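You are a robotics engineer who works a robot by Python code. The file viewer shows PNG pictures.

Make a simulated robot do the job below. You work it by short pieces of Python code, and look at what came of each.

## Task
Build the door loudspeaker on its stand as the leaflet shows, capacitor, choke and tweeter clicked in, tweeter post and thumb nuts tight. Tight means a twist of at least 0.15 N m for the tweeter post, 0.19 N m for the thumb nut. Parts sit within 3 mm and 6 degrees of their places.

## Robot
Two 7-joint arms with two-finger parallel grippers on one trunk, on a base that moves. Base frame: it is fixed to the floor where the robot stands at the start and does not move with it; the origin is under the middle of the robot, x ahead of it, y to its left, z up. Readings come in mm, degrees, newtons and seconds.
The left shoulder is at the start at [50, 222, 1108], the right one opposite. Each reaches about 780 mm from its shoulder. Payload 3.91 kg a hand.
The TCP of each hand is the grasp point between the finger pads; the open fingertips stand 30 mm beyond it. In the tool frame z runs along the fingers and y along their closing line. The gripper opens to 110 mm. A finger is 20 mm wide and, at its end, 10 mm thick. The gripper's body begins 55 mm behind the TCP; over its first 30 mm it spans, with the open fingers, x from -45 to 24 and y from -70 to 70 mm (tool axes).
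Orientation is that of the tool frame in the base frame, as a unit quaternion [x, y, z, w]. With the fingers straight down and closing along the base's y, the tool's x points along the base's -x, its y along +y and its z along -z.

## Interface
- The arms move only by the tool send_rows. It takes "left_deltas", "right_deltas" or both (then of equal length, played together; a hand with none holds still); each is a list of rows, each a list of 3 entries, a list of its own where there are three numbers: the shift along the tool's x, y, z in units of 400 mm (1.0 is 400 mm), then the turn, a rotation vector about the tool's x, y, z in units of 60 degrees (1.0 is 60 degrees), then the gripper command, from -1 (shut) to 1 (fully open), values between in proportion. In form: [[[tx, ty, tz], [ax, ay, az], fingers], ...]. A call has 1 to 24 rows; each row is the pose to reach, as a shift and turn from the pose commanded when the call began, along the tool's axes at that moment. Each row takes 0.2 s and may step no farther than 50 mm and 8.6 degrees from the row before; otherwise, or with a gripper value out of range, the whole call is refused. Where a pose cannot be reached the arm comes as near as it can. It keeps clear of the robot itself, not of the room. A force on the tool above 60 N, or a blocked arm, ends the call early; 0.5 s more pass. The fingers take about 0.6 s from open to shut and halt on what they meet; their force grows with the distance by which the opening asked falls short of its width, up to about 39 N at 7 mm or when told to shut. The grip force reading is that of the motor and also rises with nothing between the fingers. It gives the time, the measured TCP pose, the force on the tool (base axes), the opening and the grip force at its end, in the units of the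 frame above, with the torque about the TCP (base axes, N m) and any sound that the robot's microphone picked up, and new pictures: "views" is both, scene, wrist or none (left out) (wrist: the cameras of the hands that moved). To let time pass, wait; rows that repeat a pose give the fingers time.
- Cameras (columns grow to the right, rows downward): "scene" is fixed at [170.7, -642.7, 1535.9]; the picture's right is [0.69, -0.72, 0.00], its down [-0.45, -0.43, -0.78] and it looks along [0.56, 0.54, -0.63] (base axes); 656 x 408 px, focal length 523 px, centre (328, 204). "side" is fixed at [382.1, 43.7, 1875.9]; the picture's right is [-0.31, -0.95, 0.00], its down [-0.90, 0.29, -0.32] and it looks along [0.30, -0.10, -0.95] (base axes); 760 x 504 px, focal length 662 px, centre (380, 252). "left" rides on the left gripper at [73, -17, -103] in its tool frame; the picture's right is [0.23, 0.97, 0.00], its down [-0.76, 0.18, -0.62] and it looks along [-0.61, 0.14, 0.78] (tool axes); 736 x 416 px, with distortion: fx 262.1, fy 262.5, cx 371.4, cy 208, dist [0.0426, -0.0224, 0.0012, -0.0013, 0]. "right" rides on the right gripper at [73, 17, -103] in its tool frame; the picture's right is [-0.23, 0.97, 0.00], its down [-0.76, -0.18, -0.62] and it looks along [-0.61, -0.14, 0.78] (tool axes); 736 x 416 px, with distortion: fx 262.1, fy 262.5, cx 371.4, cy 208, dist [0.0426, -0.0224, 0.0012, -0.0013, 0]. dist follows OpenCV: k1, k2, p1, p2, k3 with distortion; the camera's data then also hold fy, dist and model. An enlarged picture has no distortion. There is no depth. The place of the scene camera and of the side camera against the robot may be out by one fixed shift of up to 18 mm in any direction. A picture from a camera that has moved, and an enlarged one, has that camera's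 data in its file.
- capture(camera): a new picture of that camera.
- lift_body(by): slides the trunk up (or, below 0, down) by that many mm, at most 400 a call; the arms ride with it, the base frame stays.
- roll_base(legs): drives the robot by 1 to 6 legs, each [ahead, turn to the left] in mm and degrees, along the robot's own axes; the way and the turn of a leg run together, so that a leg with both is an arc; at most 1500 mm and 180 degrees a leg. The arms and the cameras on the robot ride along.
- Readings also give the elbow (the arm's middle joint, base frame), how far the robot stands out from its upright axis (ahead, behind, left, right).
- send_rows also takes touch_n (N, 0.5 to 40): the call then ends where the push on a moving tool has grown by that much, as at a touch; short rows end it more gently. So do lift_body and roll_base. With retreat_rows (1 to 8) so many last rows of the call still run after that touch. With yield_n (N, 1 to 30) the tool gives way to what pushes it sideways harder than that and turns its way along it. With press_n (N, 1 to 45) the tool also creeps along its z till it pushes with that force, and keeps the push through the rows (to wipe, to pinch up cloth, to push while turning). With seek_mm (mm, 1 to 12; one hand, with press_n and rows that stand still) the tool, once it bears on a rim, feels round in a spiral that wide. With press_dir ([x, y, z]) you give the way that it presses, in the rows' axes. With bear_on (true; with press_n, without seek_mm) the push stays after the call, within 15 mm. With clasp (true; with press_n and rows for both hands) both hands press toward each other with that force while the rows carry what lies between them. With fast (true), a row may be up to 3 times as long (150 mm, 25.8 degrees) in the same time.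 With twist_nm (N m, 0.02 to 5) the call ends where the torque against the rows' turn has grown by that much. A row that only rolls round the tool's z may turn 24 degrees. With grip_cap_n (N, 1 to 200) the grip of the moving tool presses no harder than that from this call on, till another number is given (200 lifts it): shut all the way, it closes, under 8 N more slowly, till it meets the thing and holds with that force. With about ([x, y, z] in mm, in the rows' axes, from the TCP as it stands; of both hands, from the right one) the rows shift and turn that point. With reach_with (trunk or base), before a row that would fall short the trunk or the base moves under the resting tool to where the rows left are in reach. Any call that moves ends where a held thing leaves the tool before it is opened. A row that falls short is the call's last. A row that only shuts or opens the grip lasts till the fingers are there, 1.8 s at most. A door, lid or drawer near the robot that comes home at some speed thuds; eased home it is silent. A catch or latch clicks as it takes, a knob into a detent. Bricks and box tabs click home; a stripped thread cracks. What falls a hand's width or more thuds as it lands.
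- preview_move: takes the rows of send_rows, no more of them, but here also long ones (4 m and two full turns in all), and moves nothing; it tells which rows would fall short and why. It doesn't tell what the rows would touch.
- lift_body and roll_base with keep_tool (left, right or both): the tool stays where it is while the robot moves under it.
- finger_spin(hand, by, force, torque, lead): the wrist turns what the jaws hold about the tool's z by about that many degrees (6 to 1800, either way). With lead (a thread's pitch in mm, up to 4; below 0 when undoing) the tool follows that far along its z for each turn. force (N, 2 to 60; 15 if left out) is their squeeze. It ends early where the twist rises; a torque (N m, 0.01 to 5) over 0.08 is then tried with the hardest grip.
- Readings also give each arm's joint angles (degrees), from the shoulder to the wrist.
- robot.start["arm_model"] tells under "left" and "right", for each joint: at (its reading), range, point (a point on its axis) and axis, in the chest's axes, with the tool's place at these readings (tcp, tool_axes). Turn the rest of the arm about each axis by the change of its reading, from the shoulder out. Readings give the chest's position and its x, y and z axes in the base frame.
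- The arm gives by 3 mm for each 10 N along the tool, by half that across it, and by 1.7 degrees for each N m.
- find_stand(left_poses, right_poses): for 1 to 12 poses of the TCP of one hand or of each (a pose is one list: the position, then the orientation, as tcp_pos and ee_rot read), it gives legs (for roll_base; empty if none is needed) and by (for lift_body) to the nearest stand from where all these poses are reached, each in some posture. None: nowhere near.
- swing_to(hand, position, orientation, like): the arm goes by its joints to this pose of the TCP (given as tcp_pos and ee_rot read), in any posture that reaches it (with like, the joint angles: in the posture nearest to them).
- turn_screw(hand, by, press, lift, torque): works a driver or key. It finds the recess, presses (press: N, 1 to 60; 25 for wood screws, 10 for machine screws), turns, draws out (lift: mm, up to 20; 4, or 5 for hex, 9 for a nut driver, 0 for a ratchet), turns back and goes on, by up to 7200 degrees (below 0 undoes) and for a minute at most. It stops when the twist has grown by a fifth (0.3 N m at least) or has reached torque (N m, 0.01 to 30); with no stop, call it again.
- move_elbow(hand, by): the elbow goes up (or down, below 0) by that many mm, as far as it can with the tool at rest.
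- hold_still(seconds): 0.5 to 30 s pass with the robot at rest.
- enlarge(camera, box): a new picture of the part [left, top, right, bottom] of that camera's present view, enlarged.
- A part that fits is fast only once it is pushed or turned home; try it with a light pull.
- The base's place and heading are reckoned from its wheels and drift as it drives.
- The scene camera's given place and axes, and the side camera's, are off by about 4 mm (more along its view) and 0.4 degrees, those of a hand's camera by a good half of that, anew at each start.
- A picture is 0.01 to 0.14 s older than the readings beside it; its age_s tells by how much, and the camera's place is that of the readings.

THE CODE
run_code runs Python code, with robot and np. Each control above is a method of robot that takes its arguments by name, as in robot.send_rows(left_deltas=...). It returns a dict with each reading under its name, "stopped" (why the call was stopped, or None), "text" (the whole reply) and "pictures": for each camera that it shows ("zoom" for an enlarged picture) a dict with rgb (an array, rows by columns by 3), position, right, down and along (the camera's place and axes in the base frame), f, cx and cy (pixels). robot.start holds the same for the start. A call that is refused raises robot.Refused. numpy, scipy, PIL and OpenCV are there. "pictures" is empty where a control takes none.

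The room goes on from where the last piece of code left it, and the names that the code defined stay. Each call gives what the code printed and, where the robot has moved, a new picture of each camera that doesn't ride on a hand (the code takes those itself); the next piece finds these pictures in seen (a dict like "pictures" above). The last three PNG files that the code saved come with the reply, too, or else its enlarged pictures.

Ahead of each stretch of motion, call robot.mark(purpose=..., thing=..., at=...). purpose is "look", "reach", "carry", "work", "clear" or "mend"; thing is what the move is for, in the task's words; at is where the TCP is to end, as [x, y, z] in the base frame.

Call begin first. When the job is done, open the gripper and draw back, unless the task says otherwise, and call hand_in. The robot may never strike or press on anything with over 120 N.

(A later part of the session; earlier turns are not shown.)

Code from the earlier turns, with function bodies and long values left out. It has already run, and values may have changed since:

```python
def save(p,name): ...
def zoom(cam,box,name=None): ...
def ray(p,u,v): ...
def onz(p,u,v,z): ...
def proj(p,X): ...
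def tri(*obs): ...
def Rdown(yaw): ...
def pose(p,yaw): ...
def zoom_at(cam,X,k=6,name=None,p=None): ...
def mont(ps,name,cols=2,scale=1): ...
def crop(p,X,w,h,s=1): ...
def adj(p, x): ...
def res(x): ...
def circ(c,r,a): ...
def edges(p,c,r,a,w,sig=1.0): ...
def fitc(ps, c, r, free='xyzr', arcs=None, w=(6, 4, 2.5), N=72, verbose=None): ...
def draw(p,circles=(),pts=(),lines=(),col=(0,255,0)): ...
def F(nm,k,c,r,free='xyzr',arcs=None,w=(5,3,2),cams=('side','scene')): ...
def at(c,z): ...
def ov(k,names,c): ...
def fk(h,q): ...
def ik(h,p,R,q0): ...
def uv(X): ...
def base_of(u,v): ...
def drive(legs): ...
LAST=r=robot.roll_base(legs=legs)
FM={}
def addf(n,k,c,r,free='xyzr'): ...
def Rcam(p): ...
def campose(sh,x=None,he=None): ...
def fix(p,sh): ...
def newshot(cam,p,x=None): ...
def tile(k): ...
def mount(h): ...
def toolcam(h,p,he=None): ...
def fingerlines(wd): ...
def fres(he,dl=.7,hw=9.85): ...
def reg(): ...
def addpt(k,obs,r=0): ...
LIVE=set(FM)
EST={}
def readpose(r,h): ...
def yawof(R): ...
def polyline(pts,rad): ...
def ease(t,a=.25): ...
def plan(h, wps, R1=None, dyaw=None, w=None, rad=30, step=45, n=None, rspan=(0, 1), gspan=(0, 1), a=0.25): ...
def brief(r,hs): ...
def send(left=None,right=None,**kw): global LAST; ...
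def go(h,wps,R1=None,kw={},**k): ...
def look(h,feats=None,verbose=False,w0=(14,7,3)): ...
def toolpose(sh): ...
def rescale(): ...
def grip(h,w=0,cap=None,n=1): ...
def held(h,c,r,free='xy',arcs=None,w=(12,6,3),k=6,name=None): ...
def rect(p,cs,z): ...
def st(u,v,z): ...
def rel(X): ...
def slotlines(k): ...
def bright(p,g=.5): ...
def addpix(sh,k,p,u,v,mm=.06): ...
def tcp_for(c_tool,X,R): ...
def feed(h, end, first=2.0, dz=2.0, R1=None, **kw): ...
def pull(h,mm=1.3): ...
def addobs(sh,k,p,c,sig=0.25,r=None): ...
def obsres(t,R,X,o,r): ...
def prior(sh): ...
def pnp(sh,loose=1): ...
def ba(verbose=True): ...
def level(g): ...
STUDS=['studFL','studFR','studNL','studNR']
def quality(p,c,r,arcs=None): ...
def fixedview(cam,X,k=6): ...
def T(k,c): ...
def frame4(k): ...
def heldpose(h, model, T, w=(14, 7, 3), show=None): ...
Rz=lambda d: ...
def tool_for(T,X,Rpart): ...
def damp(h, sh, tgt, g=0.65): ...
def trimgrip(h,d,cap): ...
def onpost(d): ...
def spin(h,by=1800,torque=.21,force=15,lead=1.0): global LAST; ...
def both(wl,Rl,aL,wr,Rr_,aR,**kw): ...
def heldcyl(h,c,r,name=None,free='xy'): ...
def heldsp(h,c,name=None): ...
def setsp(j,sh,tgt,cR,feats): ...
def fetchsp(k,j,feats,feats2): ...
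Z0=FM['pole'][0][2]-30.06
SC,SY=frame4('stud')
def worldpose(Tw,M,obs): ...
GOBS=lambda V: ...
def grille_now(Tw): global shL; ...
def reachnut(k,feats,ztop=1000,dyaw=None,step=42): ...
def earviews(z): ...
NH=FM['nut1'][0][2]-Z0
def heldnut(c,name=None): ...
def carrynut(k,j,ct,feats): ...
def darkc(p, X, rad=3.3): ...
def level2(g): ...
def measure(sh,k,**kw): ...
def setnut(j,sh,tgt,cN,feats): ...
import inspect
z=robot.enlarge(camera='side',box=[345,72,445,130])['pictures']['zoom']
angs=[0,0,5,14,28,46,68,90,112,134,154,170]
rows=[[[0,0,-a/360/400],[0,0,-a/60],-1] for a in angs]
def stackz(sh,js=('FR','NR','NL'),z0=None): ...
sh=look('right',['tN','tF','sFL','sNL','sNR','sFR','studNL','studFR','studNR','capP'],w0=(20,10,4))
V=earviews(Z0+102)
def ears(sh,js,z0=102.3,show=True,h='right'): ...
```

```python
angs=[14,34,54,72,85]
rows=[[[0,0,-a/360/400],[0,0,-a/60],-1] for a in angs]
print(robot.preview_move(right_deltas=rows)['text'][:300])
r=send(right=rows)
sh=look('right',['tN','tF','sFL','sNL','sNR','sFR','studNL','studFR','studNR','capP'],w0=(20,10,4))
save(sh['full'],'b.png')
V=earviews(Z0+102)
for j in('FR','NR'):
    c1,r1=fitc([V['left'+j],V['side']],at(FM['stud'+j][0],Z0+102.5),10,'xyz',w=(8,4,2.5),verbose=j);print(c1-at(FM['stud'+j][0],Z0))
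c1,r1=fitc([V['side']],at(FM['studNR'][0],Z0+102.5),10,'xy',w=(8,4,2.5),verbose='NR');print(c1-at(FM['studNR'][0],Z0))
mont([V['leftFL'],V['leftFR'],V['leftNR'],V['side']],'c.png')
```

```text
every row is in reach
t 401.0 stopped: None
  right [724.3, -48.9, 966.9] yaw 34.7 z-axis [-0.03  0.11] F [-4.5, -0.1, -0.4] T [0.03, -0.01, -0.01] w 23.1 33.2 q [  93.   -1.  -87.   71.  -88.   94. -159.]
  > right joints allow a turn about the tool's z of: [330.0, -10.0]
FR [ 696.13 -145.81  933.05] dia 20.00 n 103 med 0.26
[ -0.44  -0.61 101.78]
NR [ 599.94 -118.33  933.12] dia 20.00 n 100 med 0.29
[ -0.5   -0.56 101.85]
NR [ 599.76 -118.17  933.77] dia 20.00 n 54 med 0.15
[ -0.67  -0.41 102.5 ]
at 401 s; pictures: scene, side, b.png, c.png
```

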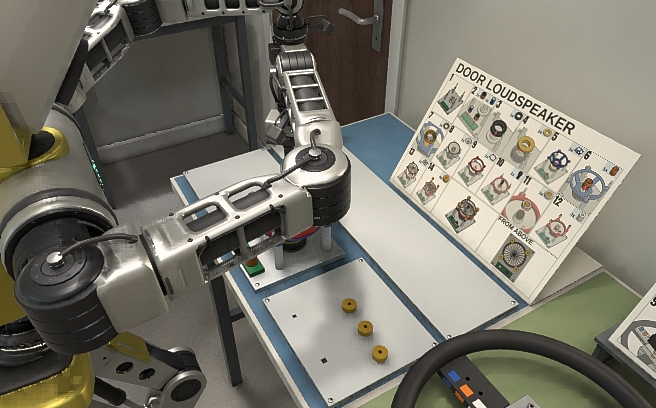

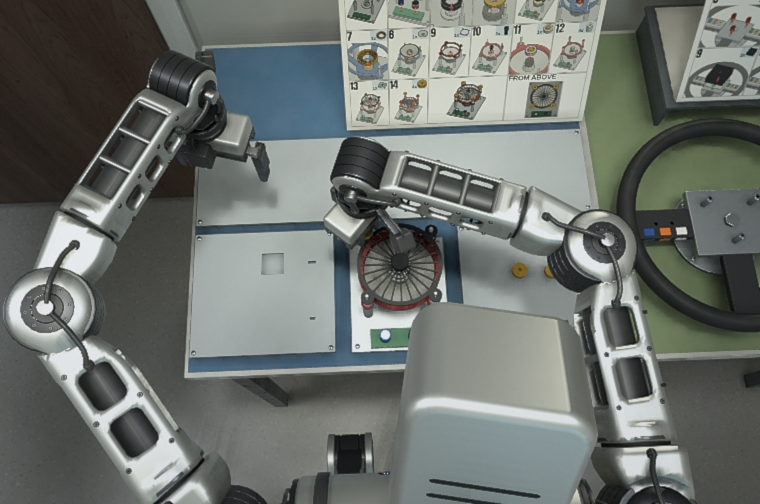

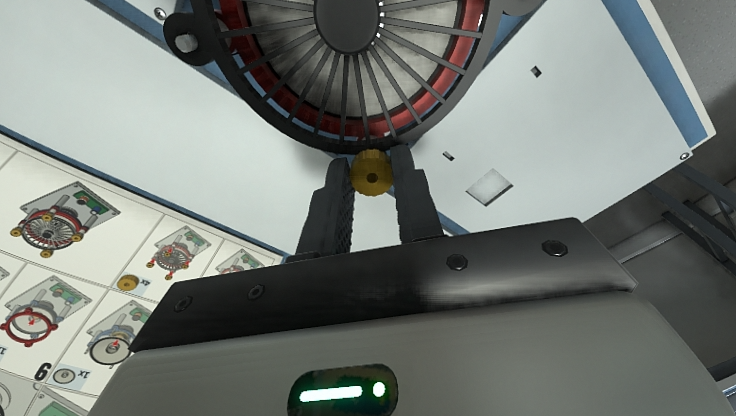

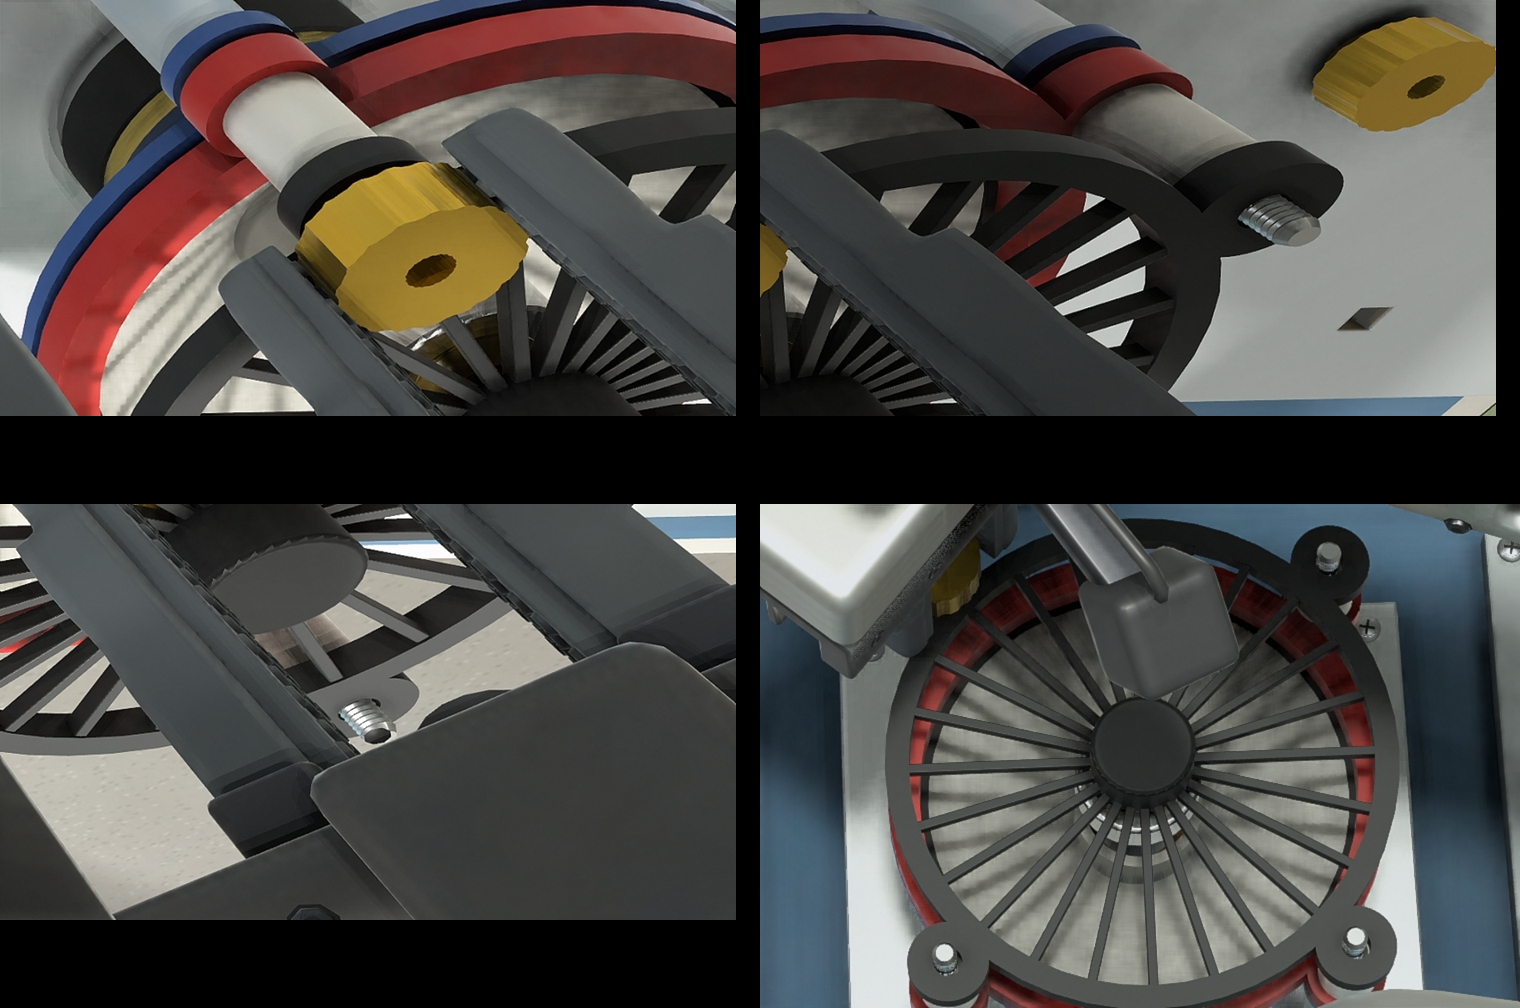

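```python
robot.mark(purpose='clear',thing='thumb nut',at=[724.3,-48.9,1000])
grip('right',36)
EST['right']=readpose(LAST,'right')
sh,ct=reachnut('nut2',['nut3','nut4','sFR','sNR','rNLs','rFLs','studFR','studNR'],dyaw=-140.5)
save(sh['full'],'a.png')
```

```text
t 402.1 stopped: None
  right [724.3, -49.1, 966.9] yaw 35.0 z-axis [-0.03  0.11] F [-0.1, 0.4, 0.2] T [0.01, -0.01, 0.02] w 36.3 0.0 q [  93.   -0.  -87.   71.  -88.   94. -159.]
  > right joints allow a turn about the tool's z of: [330.0, -10.0]
t 406.2 stopped: None
  right [614.9, -275.1, 888.1] yaw -106.3 z-axis [-0.05  0.25] F [0.1, -0.9, 0.4] T [-0.01, 0.03, -0.01] w 36.3 0.0 q [ 84.  48. -91. 110. -95.  86. -27.]
  > right joints allow a turn about the tool's z of: [200.0, -140.0]
pnp {'nut2': 0.9, 'nut3': 0.5} [-1.64  0.26  0.58 -0.02  0.07  0.01] missed ['nut4', 'sFR', 'sNR', 'rNLs', 'rFLs', 'studFR', 'studNR']
t 407.2 stopped: None
  right [616.0, -276.0, 862.4] yaw -106.1 z-axis [0. 0.] F [0.1, -0.1, 0.1] T [0.01, -0.03, 0.0] w 36.3 0.1 q [ 82.  47. -92. 109. -98.  84. -27.]
  > right joints allow a turn about the tool's z of: [200.0, -140.0]
pnp {'nut2': 0.6} [-1.06 -1.13  0.39 -0.04  0.04 -0.01] missed ['nut3', 'nut4', 'sFR', 'sNR', 'rNLs', 'rFLs', 'studFR', 'studNR']
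nut2 in tool [-0.31  0.46 17.99] tips over tray 2.067727891801951
at 407 s; pictures: scene, side, a.png
```

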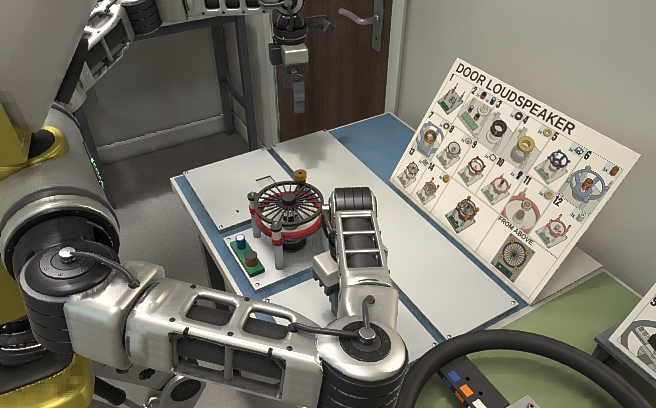

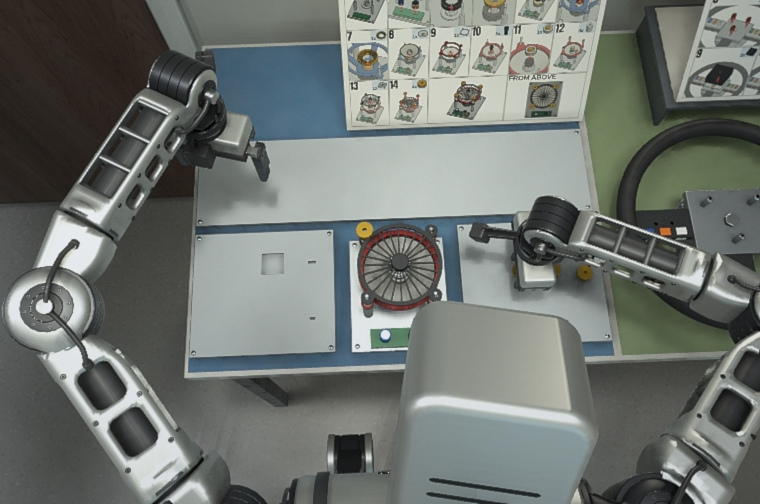

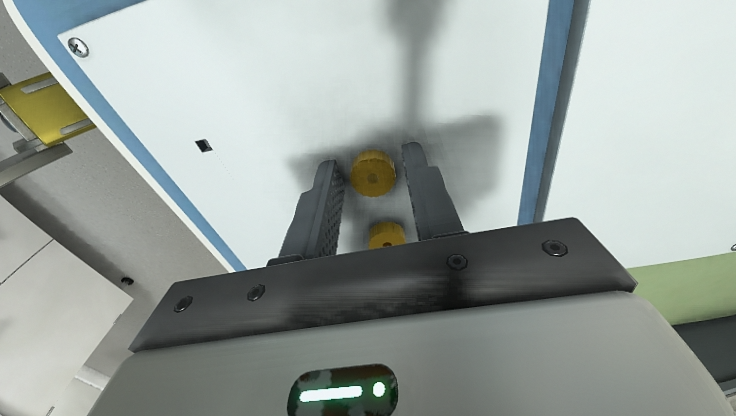

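```python
feats=STUDS+['capP','sFL','sNL','sFR','sNR','rNLs','rFLs','tN','tF']
feats=[f for f in feats if f!='studFL']
sh,tgt,cN=carrynut('nut2','NR',ct,feats)
```

```text
t 408.2 stopped: None
  right [615.8, -275.7, 862.4] yaw -106.0 z-axis [ 0.46 -0.23] F [-1.2, 0.3, 0.2] T [-0.02, 0.01, -0.01] w 23.9 23.0 q [ 82.  47. -93. 110. -98.  84. -27.]
  > right joints allow a turn about the tool's z of: [200.0, -140.0]
hole [-0.44 -0.07 17.99] dia 6.40 n 72 med 0.44
rim [-0.36 -0.18 17.99] dia 24.54 n 120 med 1.12
t 410.7 stopped: None
  right [599.4, -117.0, 977.4] yaw -105.8 z-axis [ 0.32 -0.04] F [-0.1, 0.3, -0.7] T [-0.03, 0.0, 0.02] w 23.9 22.3 q [ 96.  23. -86. 112. -83.  93.  -1.]
  > right joints allow a turn about the tool's z of: [220.0, -170.0]
pnp {'studFR': 0.3, 'capP': 0.4, 'sNR': 0.9} [-1.19 -0.6   1.01  0.03 -0.04 -0.03] missed ['studNL', 'studNR', 'sFL', 'sNL', 'sFR', 'rNLs', 'rFLs', 'tN', 'tF']
hole [-0.44 -0.07 17.99] dia 6.40 n 72 med 0.26
rim [-0.39 -0.1  17.99] dia 24.41 n 121 med 1.23
over stud [-1.31  1.14  4.53] [0.33 0.36 0.12 0.1  0.08 0.05]
at 411 s; pictures: scene, side, a.png, b.png
```

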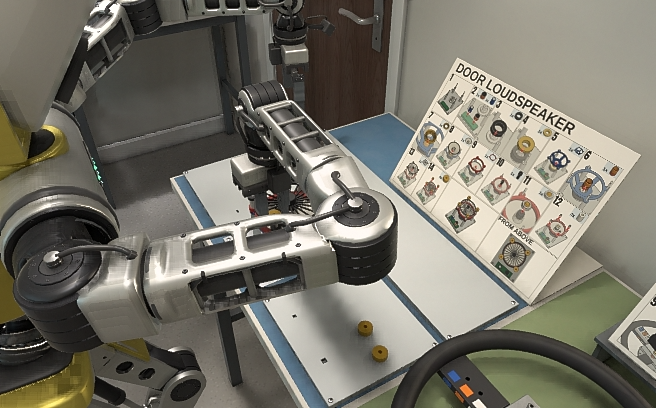

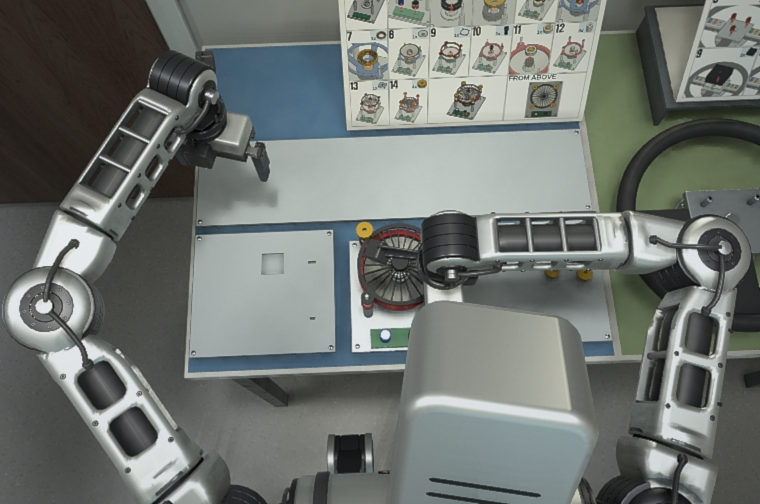

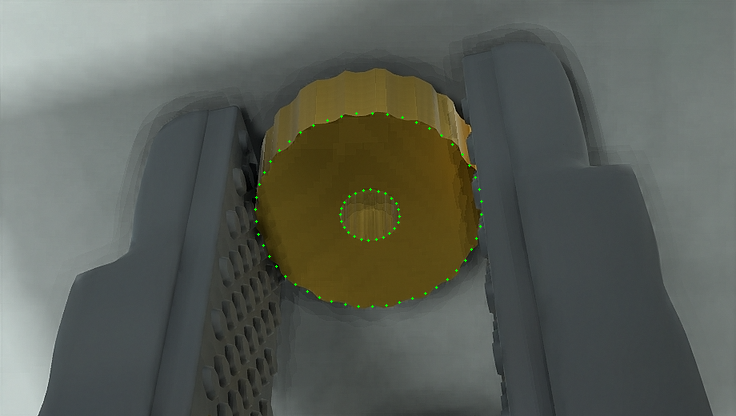

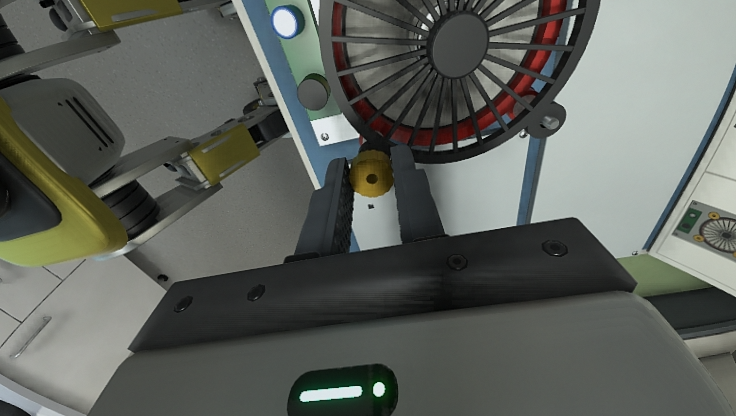

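```python
sh,d=setnut('NR',sh,tgt,cN,feats)
save(sh['full'],'a.png')
```

```text
t 412.1 stopped: None
  right [600.8, -116.8, 967.9] yaw -105.8 z-axis [ 0.32 -0.04] F [-0.6, 0.8, 2.8] T [0.03, 0.03, -0.01] w 23.9 23.0 q [ 95.  23. -87. 112. -84.  93.  -1.]
  > right joints allow a turn about the tool's z of: [170.0, -170.0]
pnp {'studFR': 0.4, 'capP': 0.5, 'sNR': 0.2} [ 0.79  0.03  0.16  0.02 -0.04 -0.01] missed ['studNL', 'studNR', 'sFL', 'sNL', 'sFR', 'rNLs', 'rFLs', 'tN', 'tF']
hole [-0.19 -0.05 17.99] dia 6.40 n 72 med 0.30
rim [-0.22 -0.03 17.99] dia 24.30 n 121 med 1.21
nut on stud [-0.03  0.26 -3.16] tilt [ 0.33 -0.13]
at 412 s; pictures: scene, side, a.png
```

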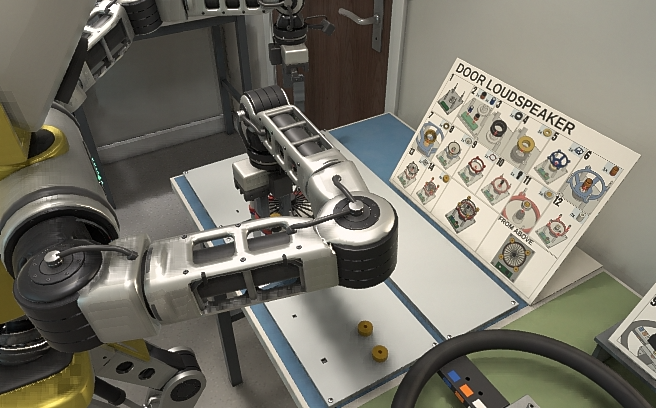

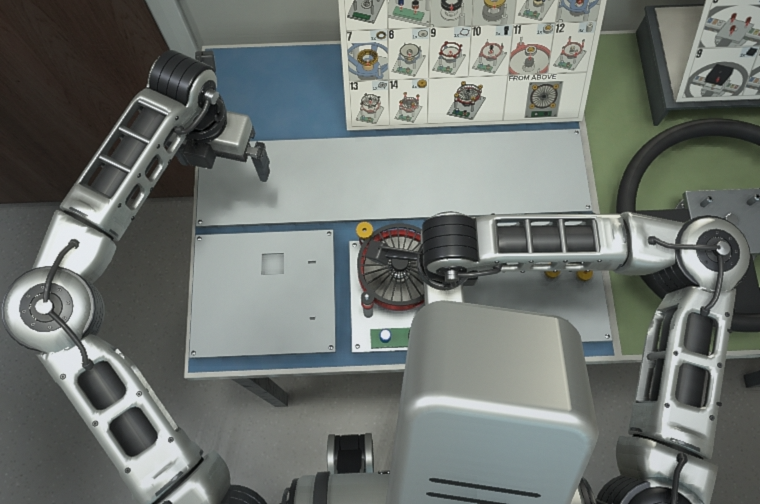

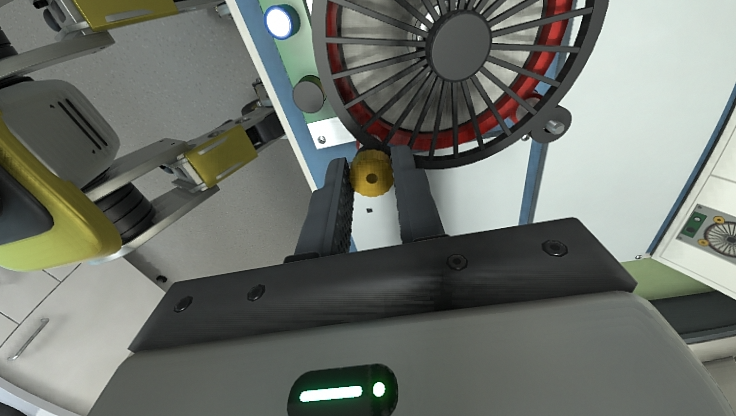

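```python
r=spin('right',680,.26)
def nutcheck(j,feats,d0):
    sh=look('right',feats,w0=(20,10,4));p,R=toolpose(sh)
    c=R.inv().apply(FM['stud'+j][0]+[0,0,NH+d0]-p);c=heldnut(c,'a.png')
    print('nut',p+R.apply(c+[0,0,NH])-FM['stud'+j][0],'tips over ear',p[2]-30-Z0-102)
    return sh
sh=nutcheck('NR',feats,-5.05)
```

```text
t 448.4 stopped: None
  right [601.2, -116.6, 968.0] yaw 114.1 z-axis [-0.63 -0.14] F [-0.3, 0.4, -0.1] T [0.02, 0.01, -0.03] w 38.1 0.1 q [ 88.  22. -81. 111. -88.  99. 139.]
  > fingers rolled: 680.0
  > strokes: 5
pnp {'capP': 1.2, 'sNR': 0.2, 'rNLs': 0.1} [-1.14  0.55 -0.43  0.02  0.04  0.07] missed ['studFR', 'studNL', 'studNR', 'sFL', 'sNL', 'sFR', 'rFLs', 'tN', 'tF']
hole [ 0.5   0.09 17.71] dia 6.40 n 72 med 0.26
rim [ 0.42  0.14 17.71] dia 24.34 n 122 med 1.07
nut [-0.04 -0.45 -5.05] tips over ear 3.7663734894900927
at 448 s; pictures: scene, side, a.png
```

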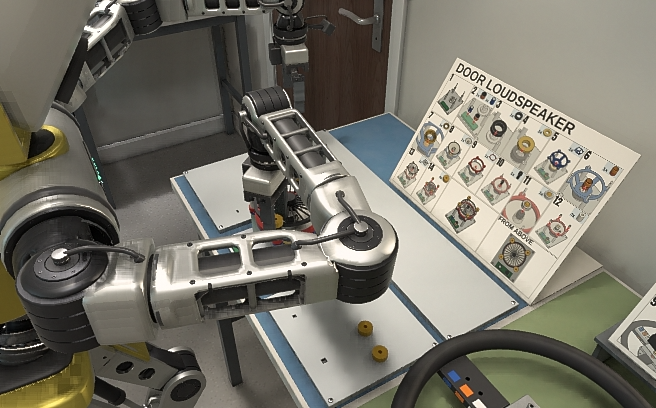

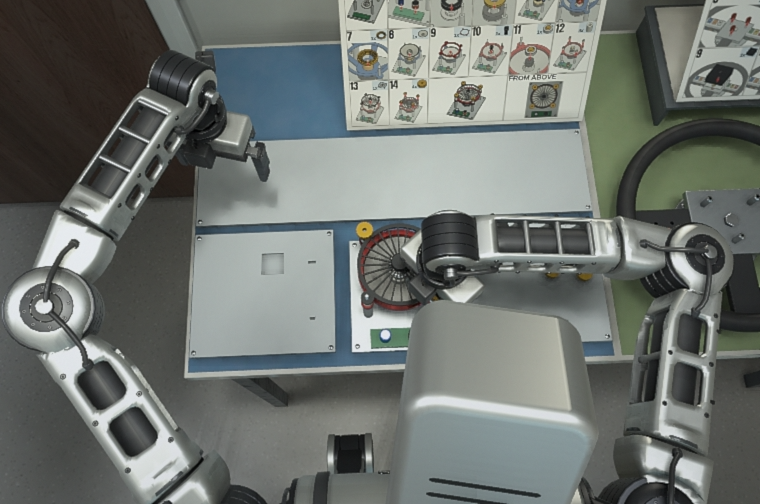

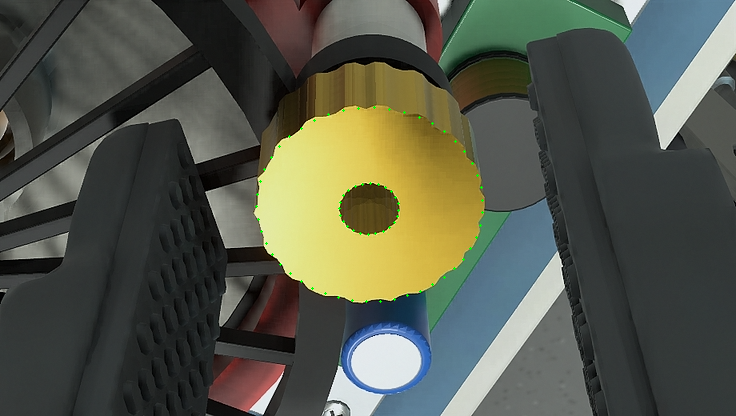

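```python
r=spin('right',1200,.26,lead=.7)
sh=nutcheck('NR',feats,-7.1)
V=earviews(Z0+102)
for j in('FR',):
    c1,r1=fitc([V['left'+j],V['side']],at(FM['stud'+j][0],Z0+102),10,'xyz',w=(8,4,2.5),verbose=j);print(c1-at(FM['stud'+j][0],Z0))
mont([V['leftFL'],V['leftFR'],V['leftNR'],V['side']],'c.png')
```

```text
t 516.2 stopped: the twist at the wrist rose to the torque asked for
  right [601.4, -116.5, 964.4] yaw -130.8 z-axis [-0.52 -0.24] F [0.1, -0.7, 0.2] T [0.01, 0.01, 0.04] w 38.1 0.1 q [ 85.  22. -78. 111. -90. 102.  24.]
  > fingers rolled: 760.0
  > strokes: 8
  > stopped: the twist at the wrist rose to the torque asked for
pnp {'studFR': 0.3, 'sNL': 0.3, 'sNR': 0.4} [-0.23 -0.08 -1.2   0.01 -0.02  0.06] missed ['studNL', 'studNR', 'capP', 'sFL', 'sFR', 'rNLs', 'rFLs', 'tN', 'tF']
hole [ 0.27 -0.05 17.56] dia 6.40 n 71 med 0.28
rim [ 0.36 -0.23 17.56] dia 24.41 n 120 med 0.93
nut [ 0.16  0.19 -7.1 ] tips over ear 1.5587472509953386
FR [ 695.52 -146.39  932.54] dia 20.00 n 78 med 0.27
[ -1.05  -1.19 101.27]
at 516 s; pictures: scene, side, a.png, c.png
```

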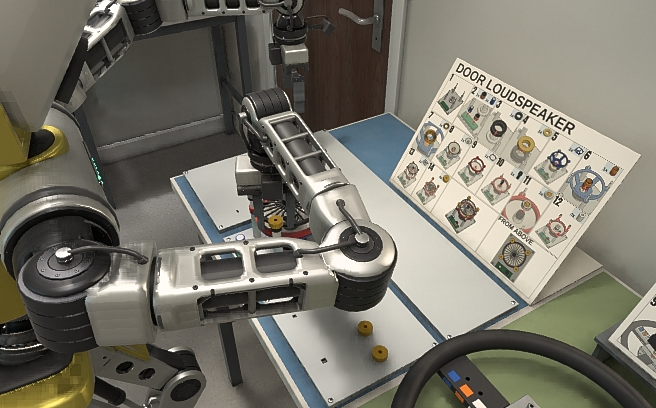

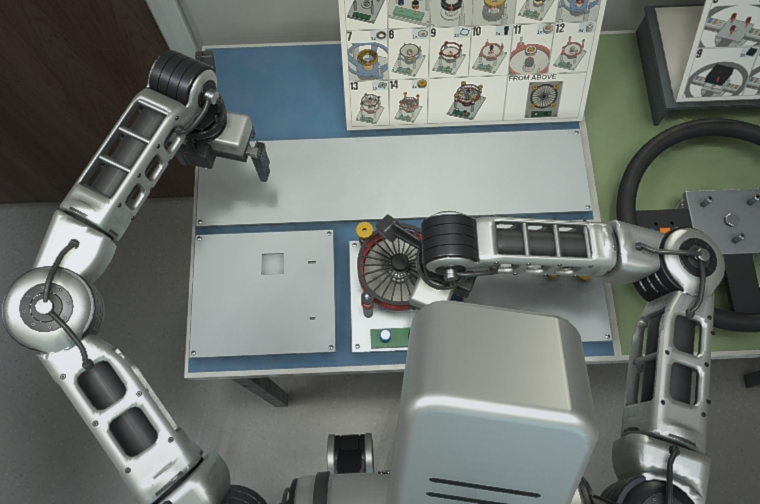

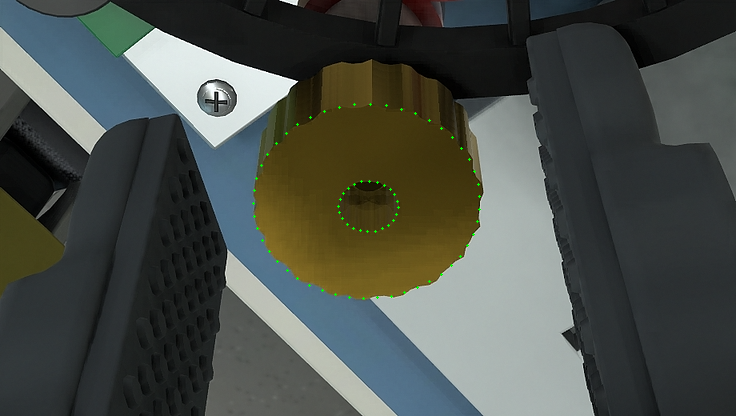

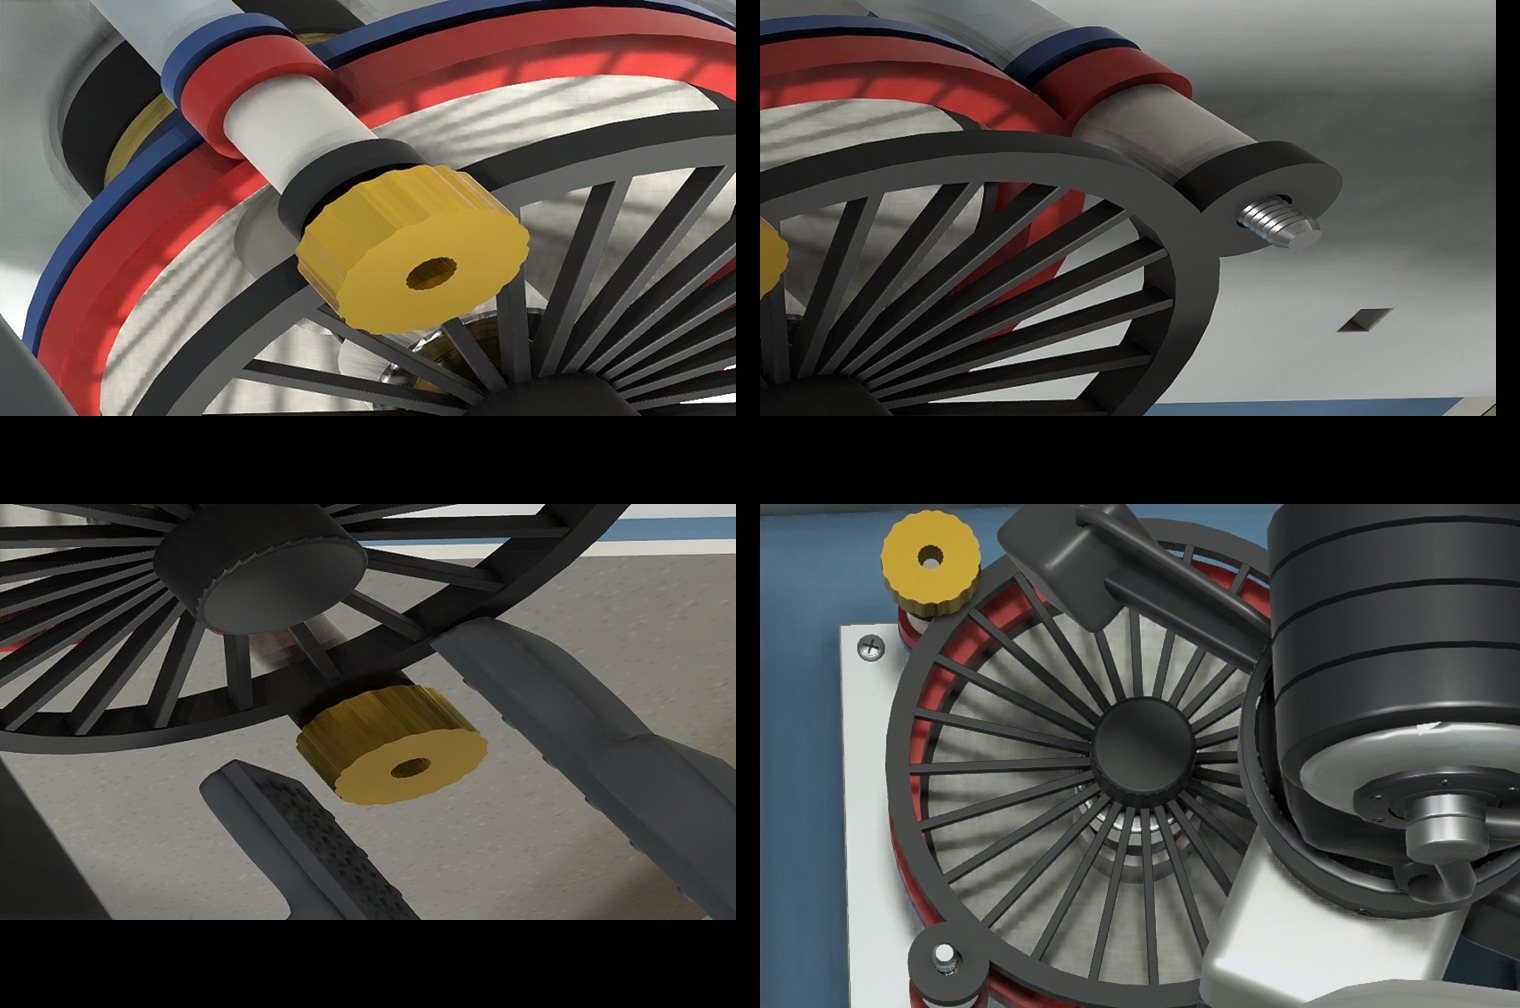

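```python
EST['right']=toolpose(sh)
src=inspect.getsource(reachnut).replace('Z0+2.8+30','Z0+3.4+30');exec(src)
sh,ct=reachnut('nut3',['nut4','sFR','sNR','rNLs','rFLs'])
save(sh['full'],'a.png')
```

```text
t 518.8 stopped: None
  right [598.6, -327.6, 890.1] yaw -105.8 z-axis [-0.11 -0.23] F [-0.2, 0.4, -0.3] T [0.03, 0.01, -0.03] w 37.4 0.0 q [ 76.  56. -81. 111. -98.  90. -36.]
  > right joints allow a turn about the tool's z of: [210.0, -130.0]
pnp {'nut3': 0.9, 'nut4': 0.3} [-0.13  0.44 -0.    0.03 -0.    0.03] missed ['sFR', 'sNR', 'rNLs', 'rFLs']
t 519.8 stopped: None
  right [599.8, -325.2, 864.1] yaw -105.8 z-axis [-0.25 -0.05] F [0.2, 0.3, -0.8] T [0.05, -0.03, -0.01] w 37.4 0.1 q [  73.   55.  -82.  110. -101.   87.  -36.]
  > right joints allow a turn about the tool's z of: [210.0, -130.0]
pnp {'nut3': 2.4, 'nut4': 0.2} [ 0.99 -0.13  0.93 -0.01 -0.03  0.03] missed ['sFR', 'sNR', 'rNLs', 'rFLs']
nut3 in tool [-0.76 -0.18 18.85] tips over tray 2.9253760939990343
at 520 s; pictures: scene, side, a.png
```

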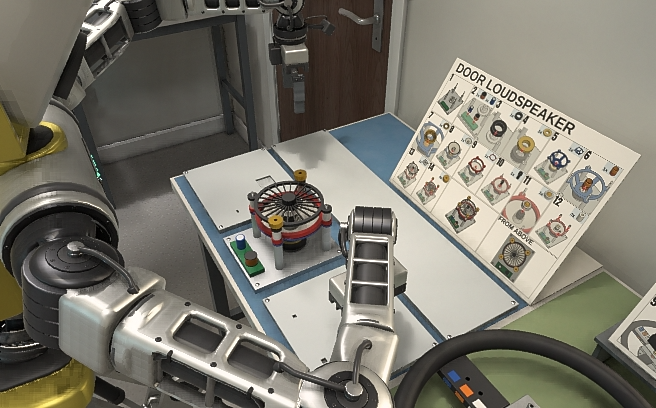

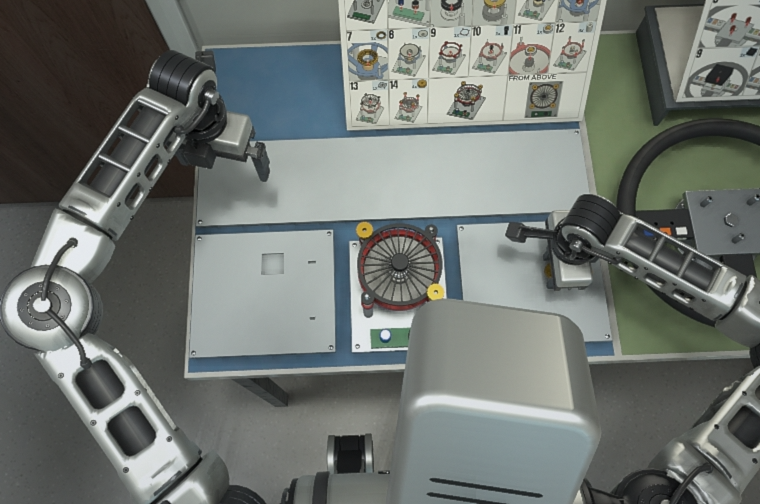

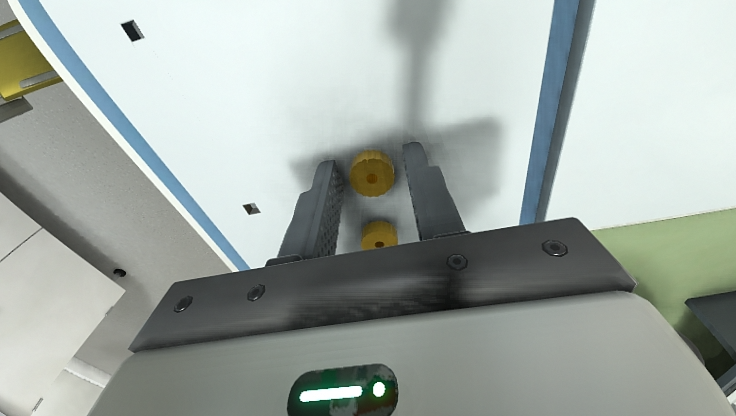

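```python
feats=['studNL','capP','sFL','sNL','sFR','sNR','rNLs','rFLs','tN','tF']
sh,tgt,cN=carrynut('nut3','FR',ct,feats)
```

```text
t 520.9 stopped: None
  right [598.8, -327.3, 864.0] yaw -105.8 z-axis [0.11 0.23] F [-0.8, 0.0, 0.0] T [-0.05, 0.01, 0.02] w 23.9 17.1 q [  73.   56.  -82.  110. -101.   87.  -36.]
  > right joints allow a turn about the tool's z of: [210.0, -130.0]
hole [ 0.44 -0.06 18.85] dia 6.40 n 71 med 0.49
rim [ 0.51 -0.24 18.85] dia 24.53 n 122 med 1.10
t 523.7 stopped: None
  right [695.5, -145.7, 978.0] yaw -105.8 z-axis [0.09 0.07] F [0.2, 0.4, -0.5] T [0.0, 0.0, 0.01] w 23.4 22.3 q [ 90.  18. -82.  88. -90.  98. -20.]
  > right joints allow a turn about the tool's z of: [190.0, -150.0]
pnp {'sFR': 0.4, 'rNLs': 0.4} [-0.68  0.19 -1.09  0.03 -0.01  0.01] missed ['studNL', 'capP', 'sFL', 'sNL', 'sNR', 'rFLs', 'tN', 'tF']
hole [ 0.44 -0.09 18.85] dia 6.40 n 72 med 0.42
rim [ 0.52 -0.27 18.85] dia 24.54 n 121 med 1.00
over stud [-0.35 -0.69  5.03] [0.48 0.51 0.53 0.11 0.1  0.07]
at 524 s; pictures: scene, side, a.png, b.png
```

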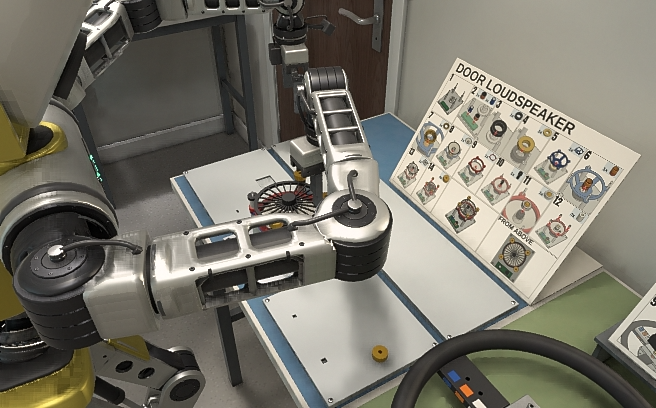

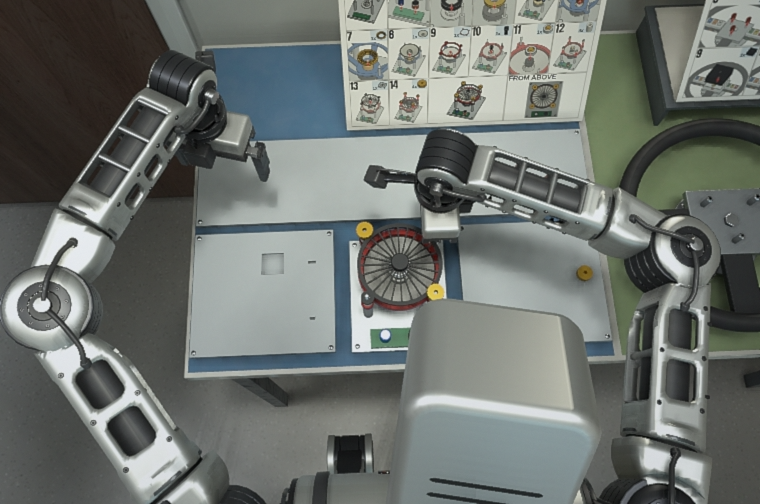

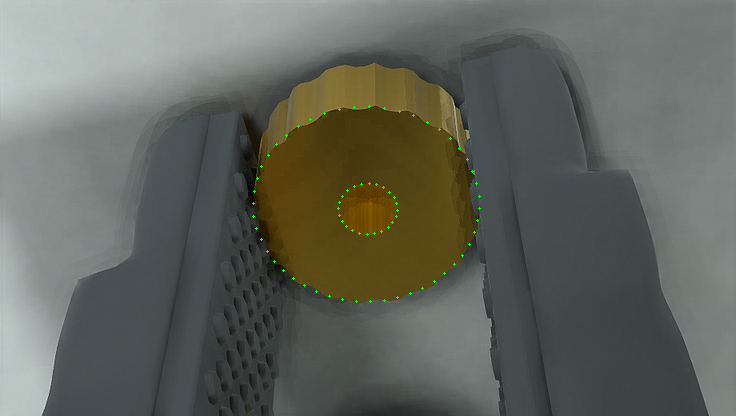

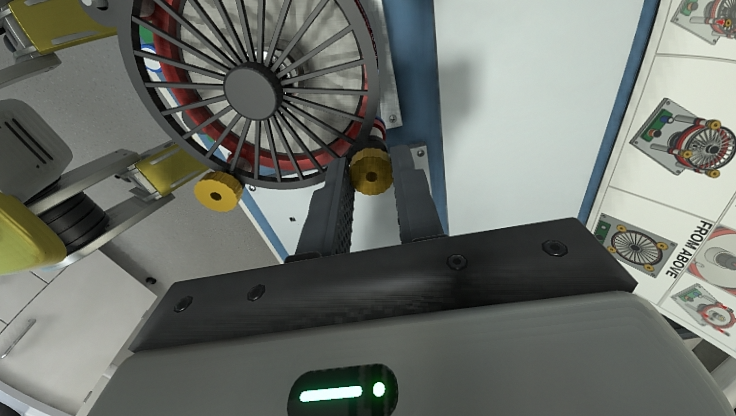

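```python
print(FM['nut4'],type(LIVE))
FM['nNR']=[FM['studNR'][0]+[0,0,NH-7.12],3.2];FM['nFL']=[FM['studFL'][0]+[0,0,NH-6.9],3.2]
LIVE|={'nNR','nFL'}
feats+=['nNR','nFL']
sh=look('right',feats,w0=(20,10,4));p,R=toolpose(sh)
d=p+R.apply(cN+[0,0,NH])-FM['studFR'][0];print(d,np.sqrt(np.diag(sh['cov'])))
assert np.linalg.norm(d[:2])<2
sh,d=setnut('FR',sh,tgt,cN,feats)
```

```text
[array([ 578.94, -374.78,  845.33]), 3.2227915130983895] <class 'set'>
pnp {'sFR': 0.4, 'rNLs': 1.2, 'nNR': 1.0} [-1.17  0.28 -0.42  0.06 -0.12  0.06] missed ['studNL', 'capP', 'sFL', 'sNL', 'sNR', 'rFLs', 'tN', 'tF', 'nFL']
[-0.53 -0.55  5.6 ] [0.39 0.25 0.24 0.06 0.07 0.07]
t 525.4 stopped: None
  right [697.6, -146.6, 969.7] yaw -105.8 z-axis [0.11 0.23] F [1.9, 0.6, -0.1] T [-0.02, 0.01, -0.04] w 23.4 22.8 q [ 89.  18. -82.  88. -91.  97. -20.]
  > right joints allow a turn about the tool's z of: [190.0, -150.0]
pnp {'rFLs': 0.6, 'nNR': 1.0} [ 0.01 -0.78  1.26  0.06  0.01  0.15] missed ['studNL', 'capP', 'sFL', 'sNL', 'sFR', 'sNR', 'rNLs', 'tN', 'tF', 'nFL']
hole [ 0.56 -0.05 18.85] dia 6.40 n 72 med 0.29
rim [ 0.61 -0.24 18.85] dia 24.55 n 121 med 1.10
nut on stud [ 0.19  0.35 -2.92] tilt [0.12 0.29]
at 525 s; pictures: scene, side, 1299_zoom.png, 1300_zoom.png, 1302_zoom.png
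```

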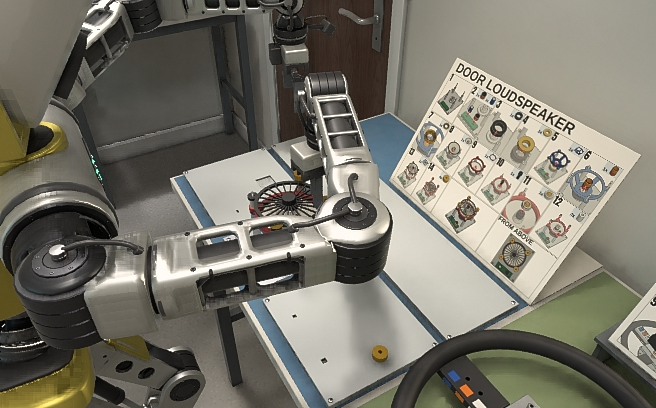

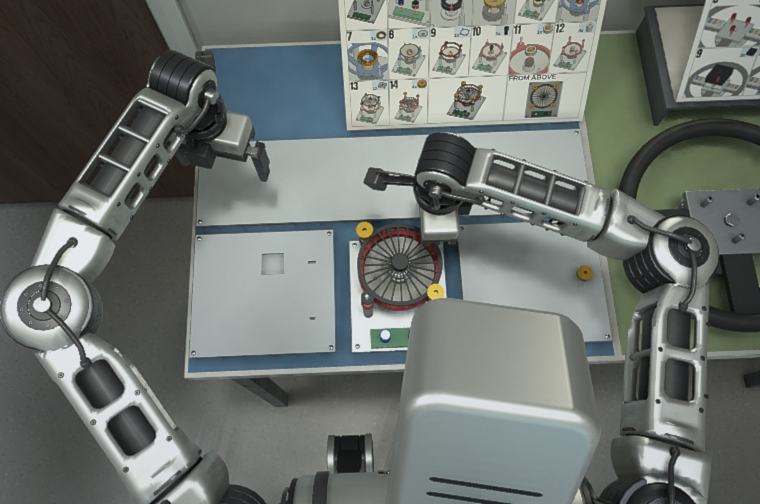

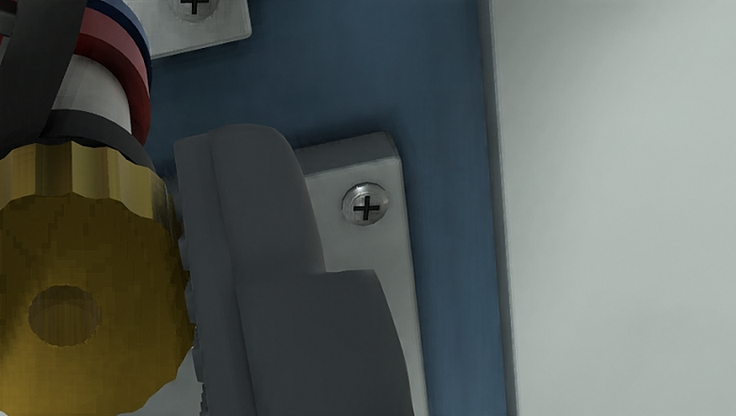

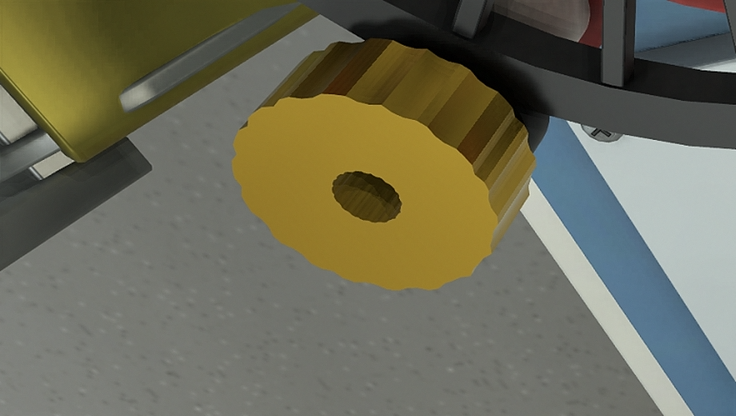

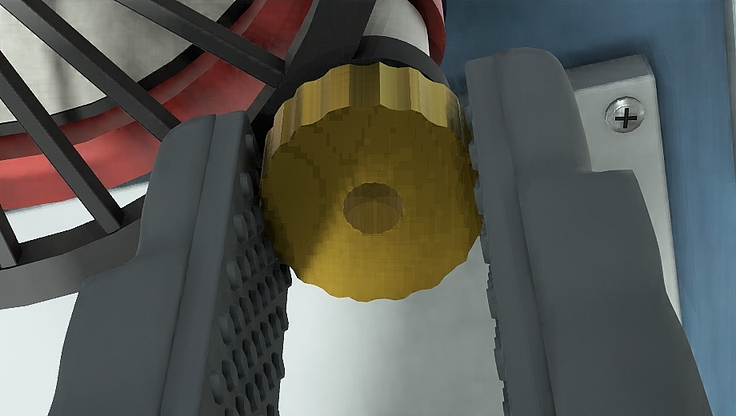

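```python
r=spin('right',1800,.26,lead=.9)
sh=nutcheck('FR',feats,-6.55)
```

```text
t 591.4 stopped: None
  right [697.0, -144.4, 966.3] yaw 83.7 z-axis [-0.66 -0.13] F [0.6, -0.3, 0.5] T [0.01, 0.0, -0.02] w 37.8 0.1 q [ 87.  17. -80.  87. -93.  99. 150.]
  > fingers rolled: 1250.0
  > strokes: 8
pnp {'sNR': 1.2, 'tF': 0.4, 'nNR': 1.2} [ 0.05 -0.26 -0.73 -0.18 -0.12  0.03] missed ['studNL', 'capP', 'sFL', 'sNL', 'sFR', 'rNLs', 'rFLs', 'tN', 'nFL']
hole [ 0.01  0.   18.32] dia 6.40 n 72 med 0.26
rim [ 0.04 -0.22 18.32] dia 24.51 n 122 med 1.20
nut [-0.37  0.03 -6.55] tips over ear 2.926814047465541
at 591 s; pictures: scene, side, a.png
```

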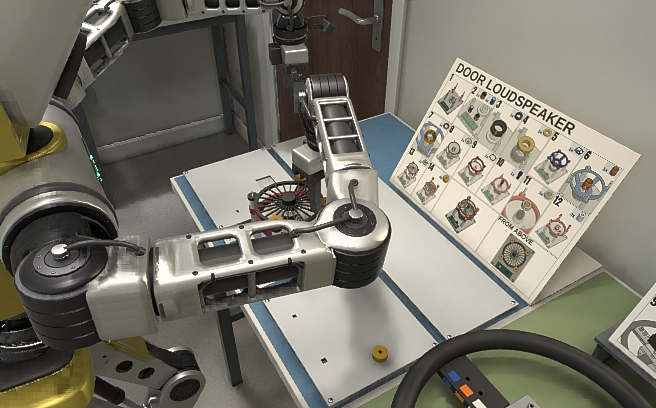

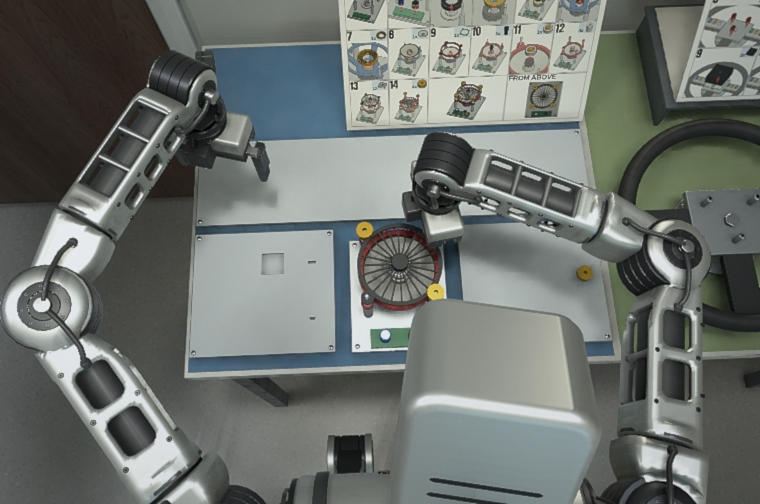

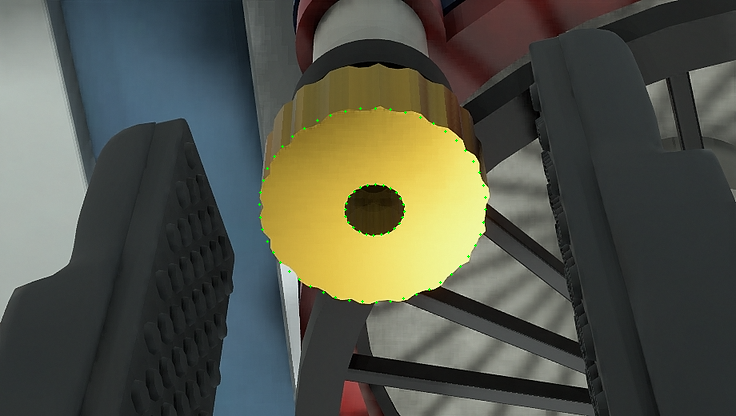

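```python
r=spin('right',720,.26,lead=.9)
sh=nutcheck('FR',feats,-7.1)
V=earviews(Z0+102)
c1,r1=fitc([V['side']],at(FM['studNL'][0],Z0+102),10,'xy',w=(8,4,2.5),verbose='NL');print(c1-at(FM['studNL'][0],Z0))
mont([V['leftFL'],V['leftFR'],V['scene'],V['side']],'c.png')
```

```text
t 621.7 stopped: the twist at the wrist rose to the torque asked for
  right [696.9, -144.5, 965.9] yaw -107.2 z-axis [-0.51 -0.09] F [0.4, -0.4, 0.0] T [-0.01, 0.01, 0.02] w 37.5 0.1 q [ 88.  18. -82.  88. -92.  98. -19.]
  > fingers rolled: 190.0
  > strokes: 4
  > stopped: the twist at the wrist rose to the torque asked for
pnp {'sFR': 0.2, 'nNR': 1.2} [-0.2  -1.06  0.01  0.01  0.01  0.07] missed ['studNL', 'capP', 'sFL', 'sNL', 'sNR', 'rNLs', 'rFLs', 'tN', 'tF', 'nFL']
hole [ 0.2  -0.15 18.86] dia 6.40 n 72 med 0.31
rim [ 0.3  -0.3  18.86] dia 24.53 n 122 med 0.88
nut [ 0.04 -0.   -7.1 ] tips over ear 2.9128605750629504
NL [627.42 -22.28 933.27] dia 20.00 n 55 med 0.18
[ -0.45  -0.67 102.  ]
at 622 s; pictures: scene, side, a.png, c.png
```

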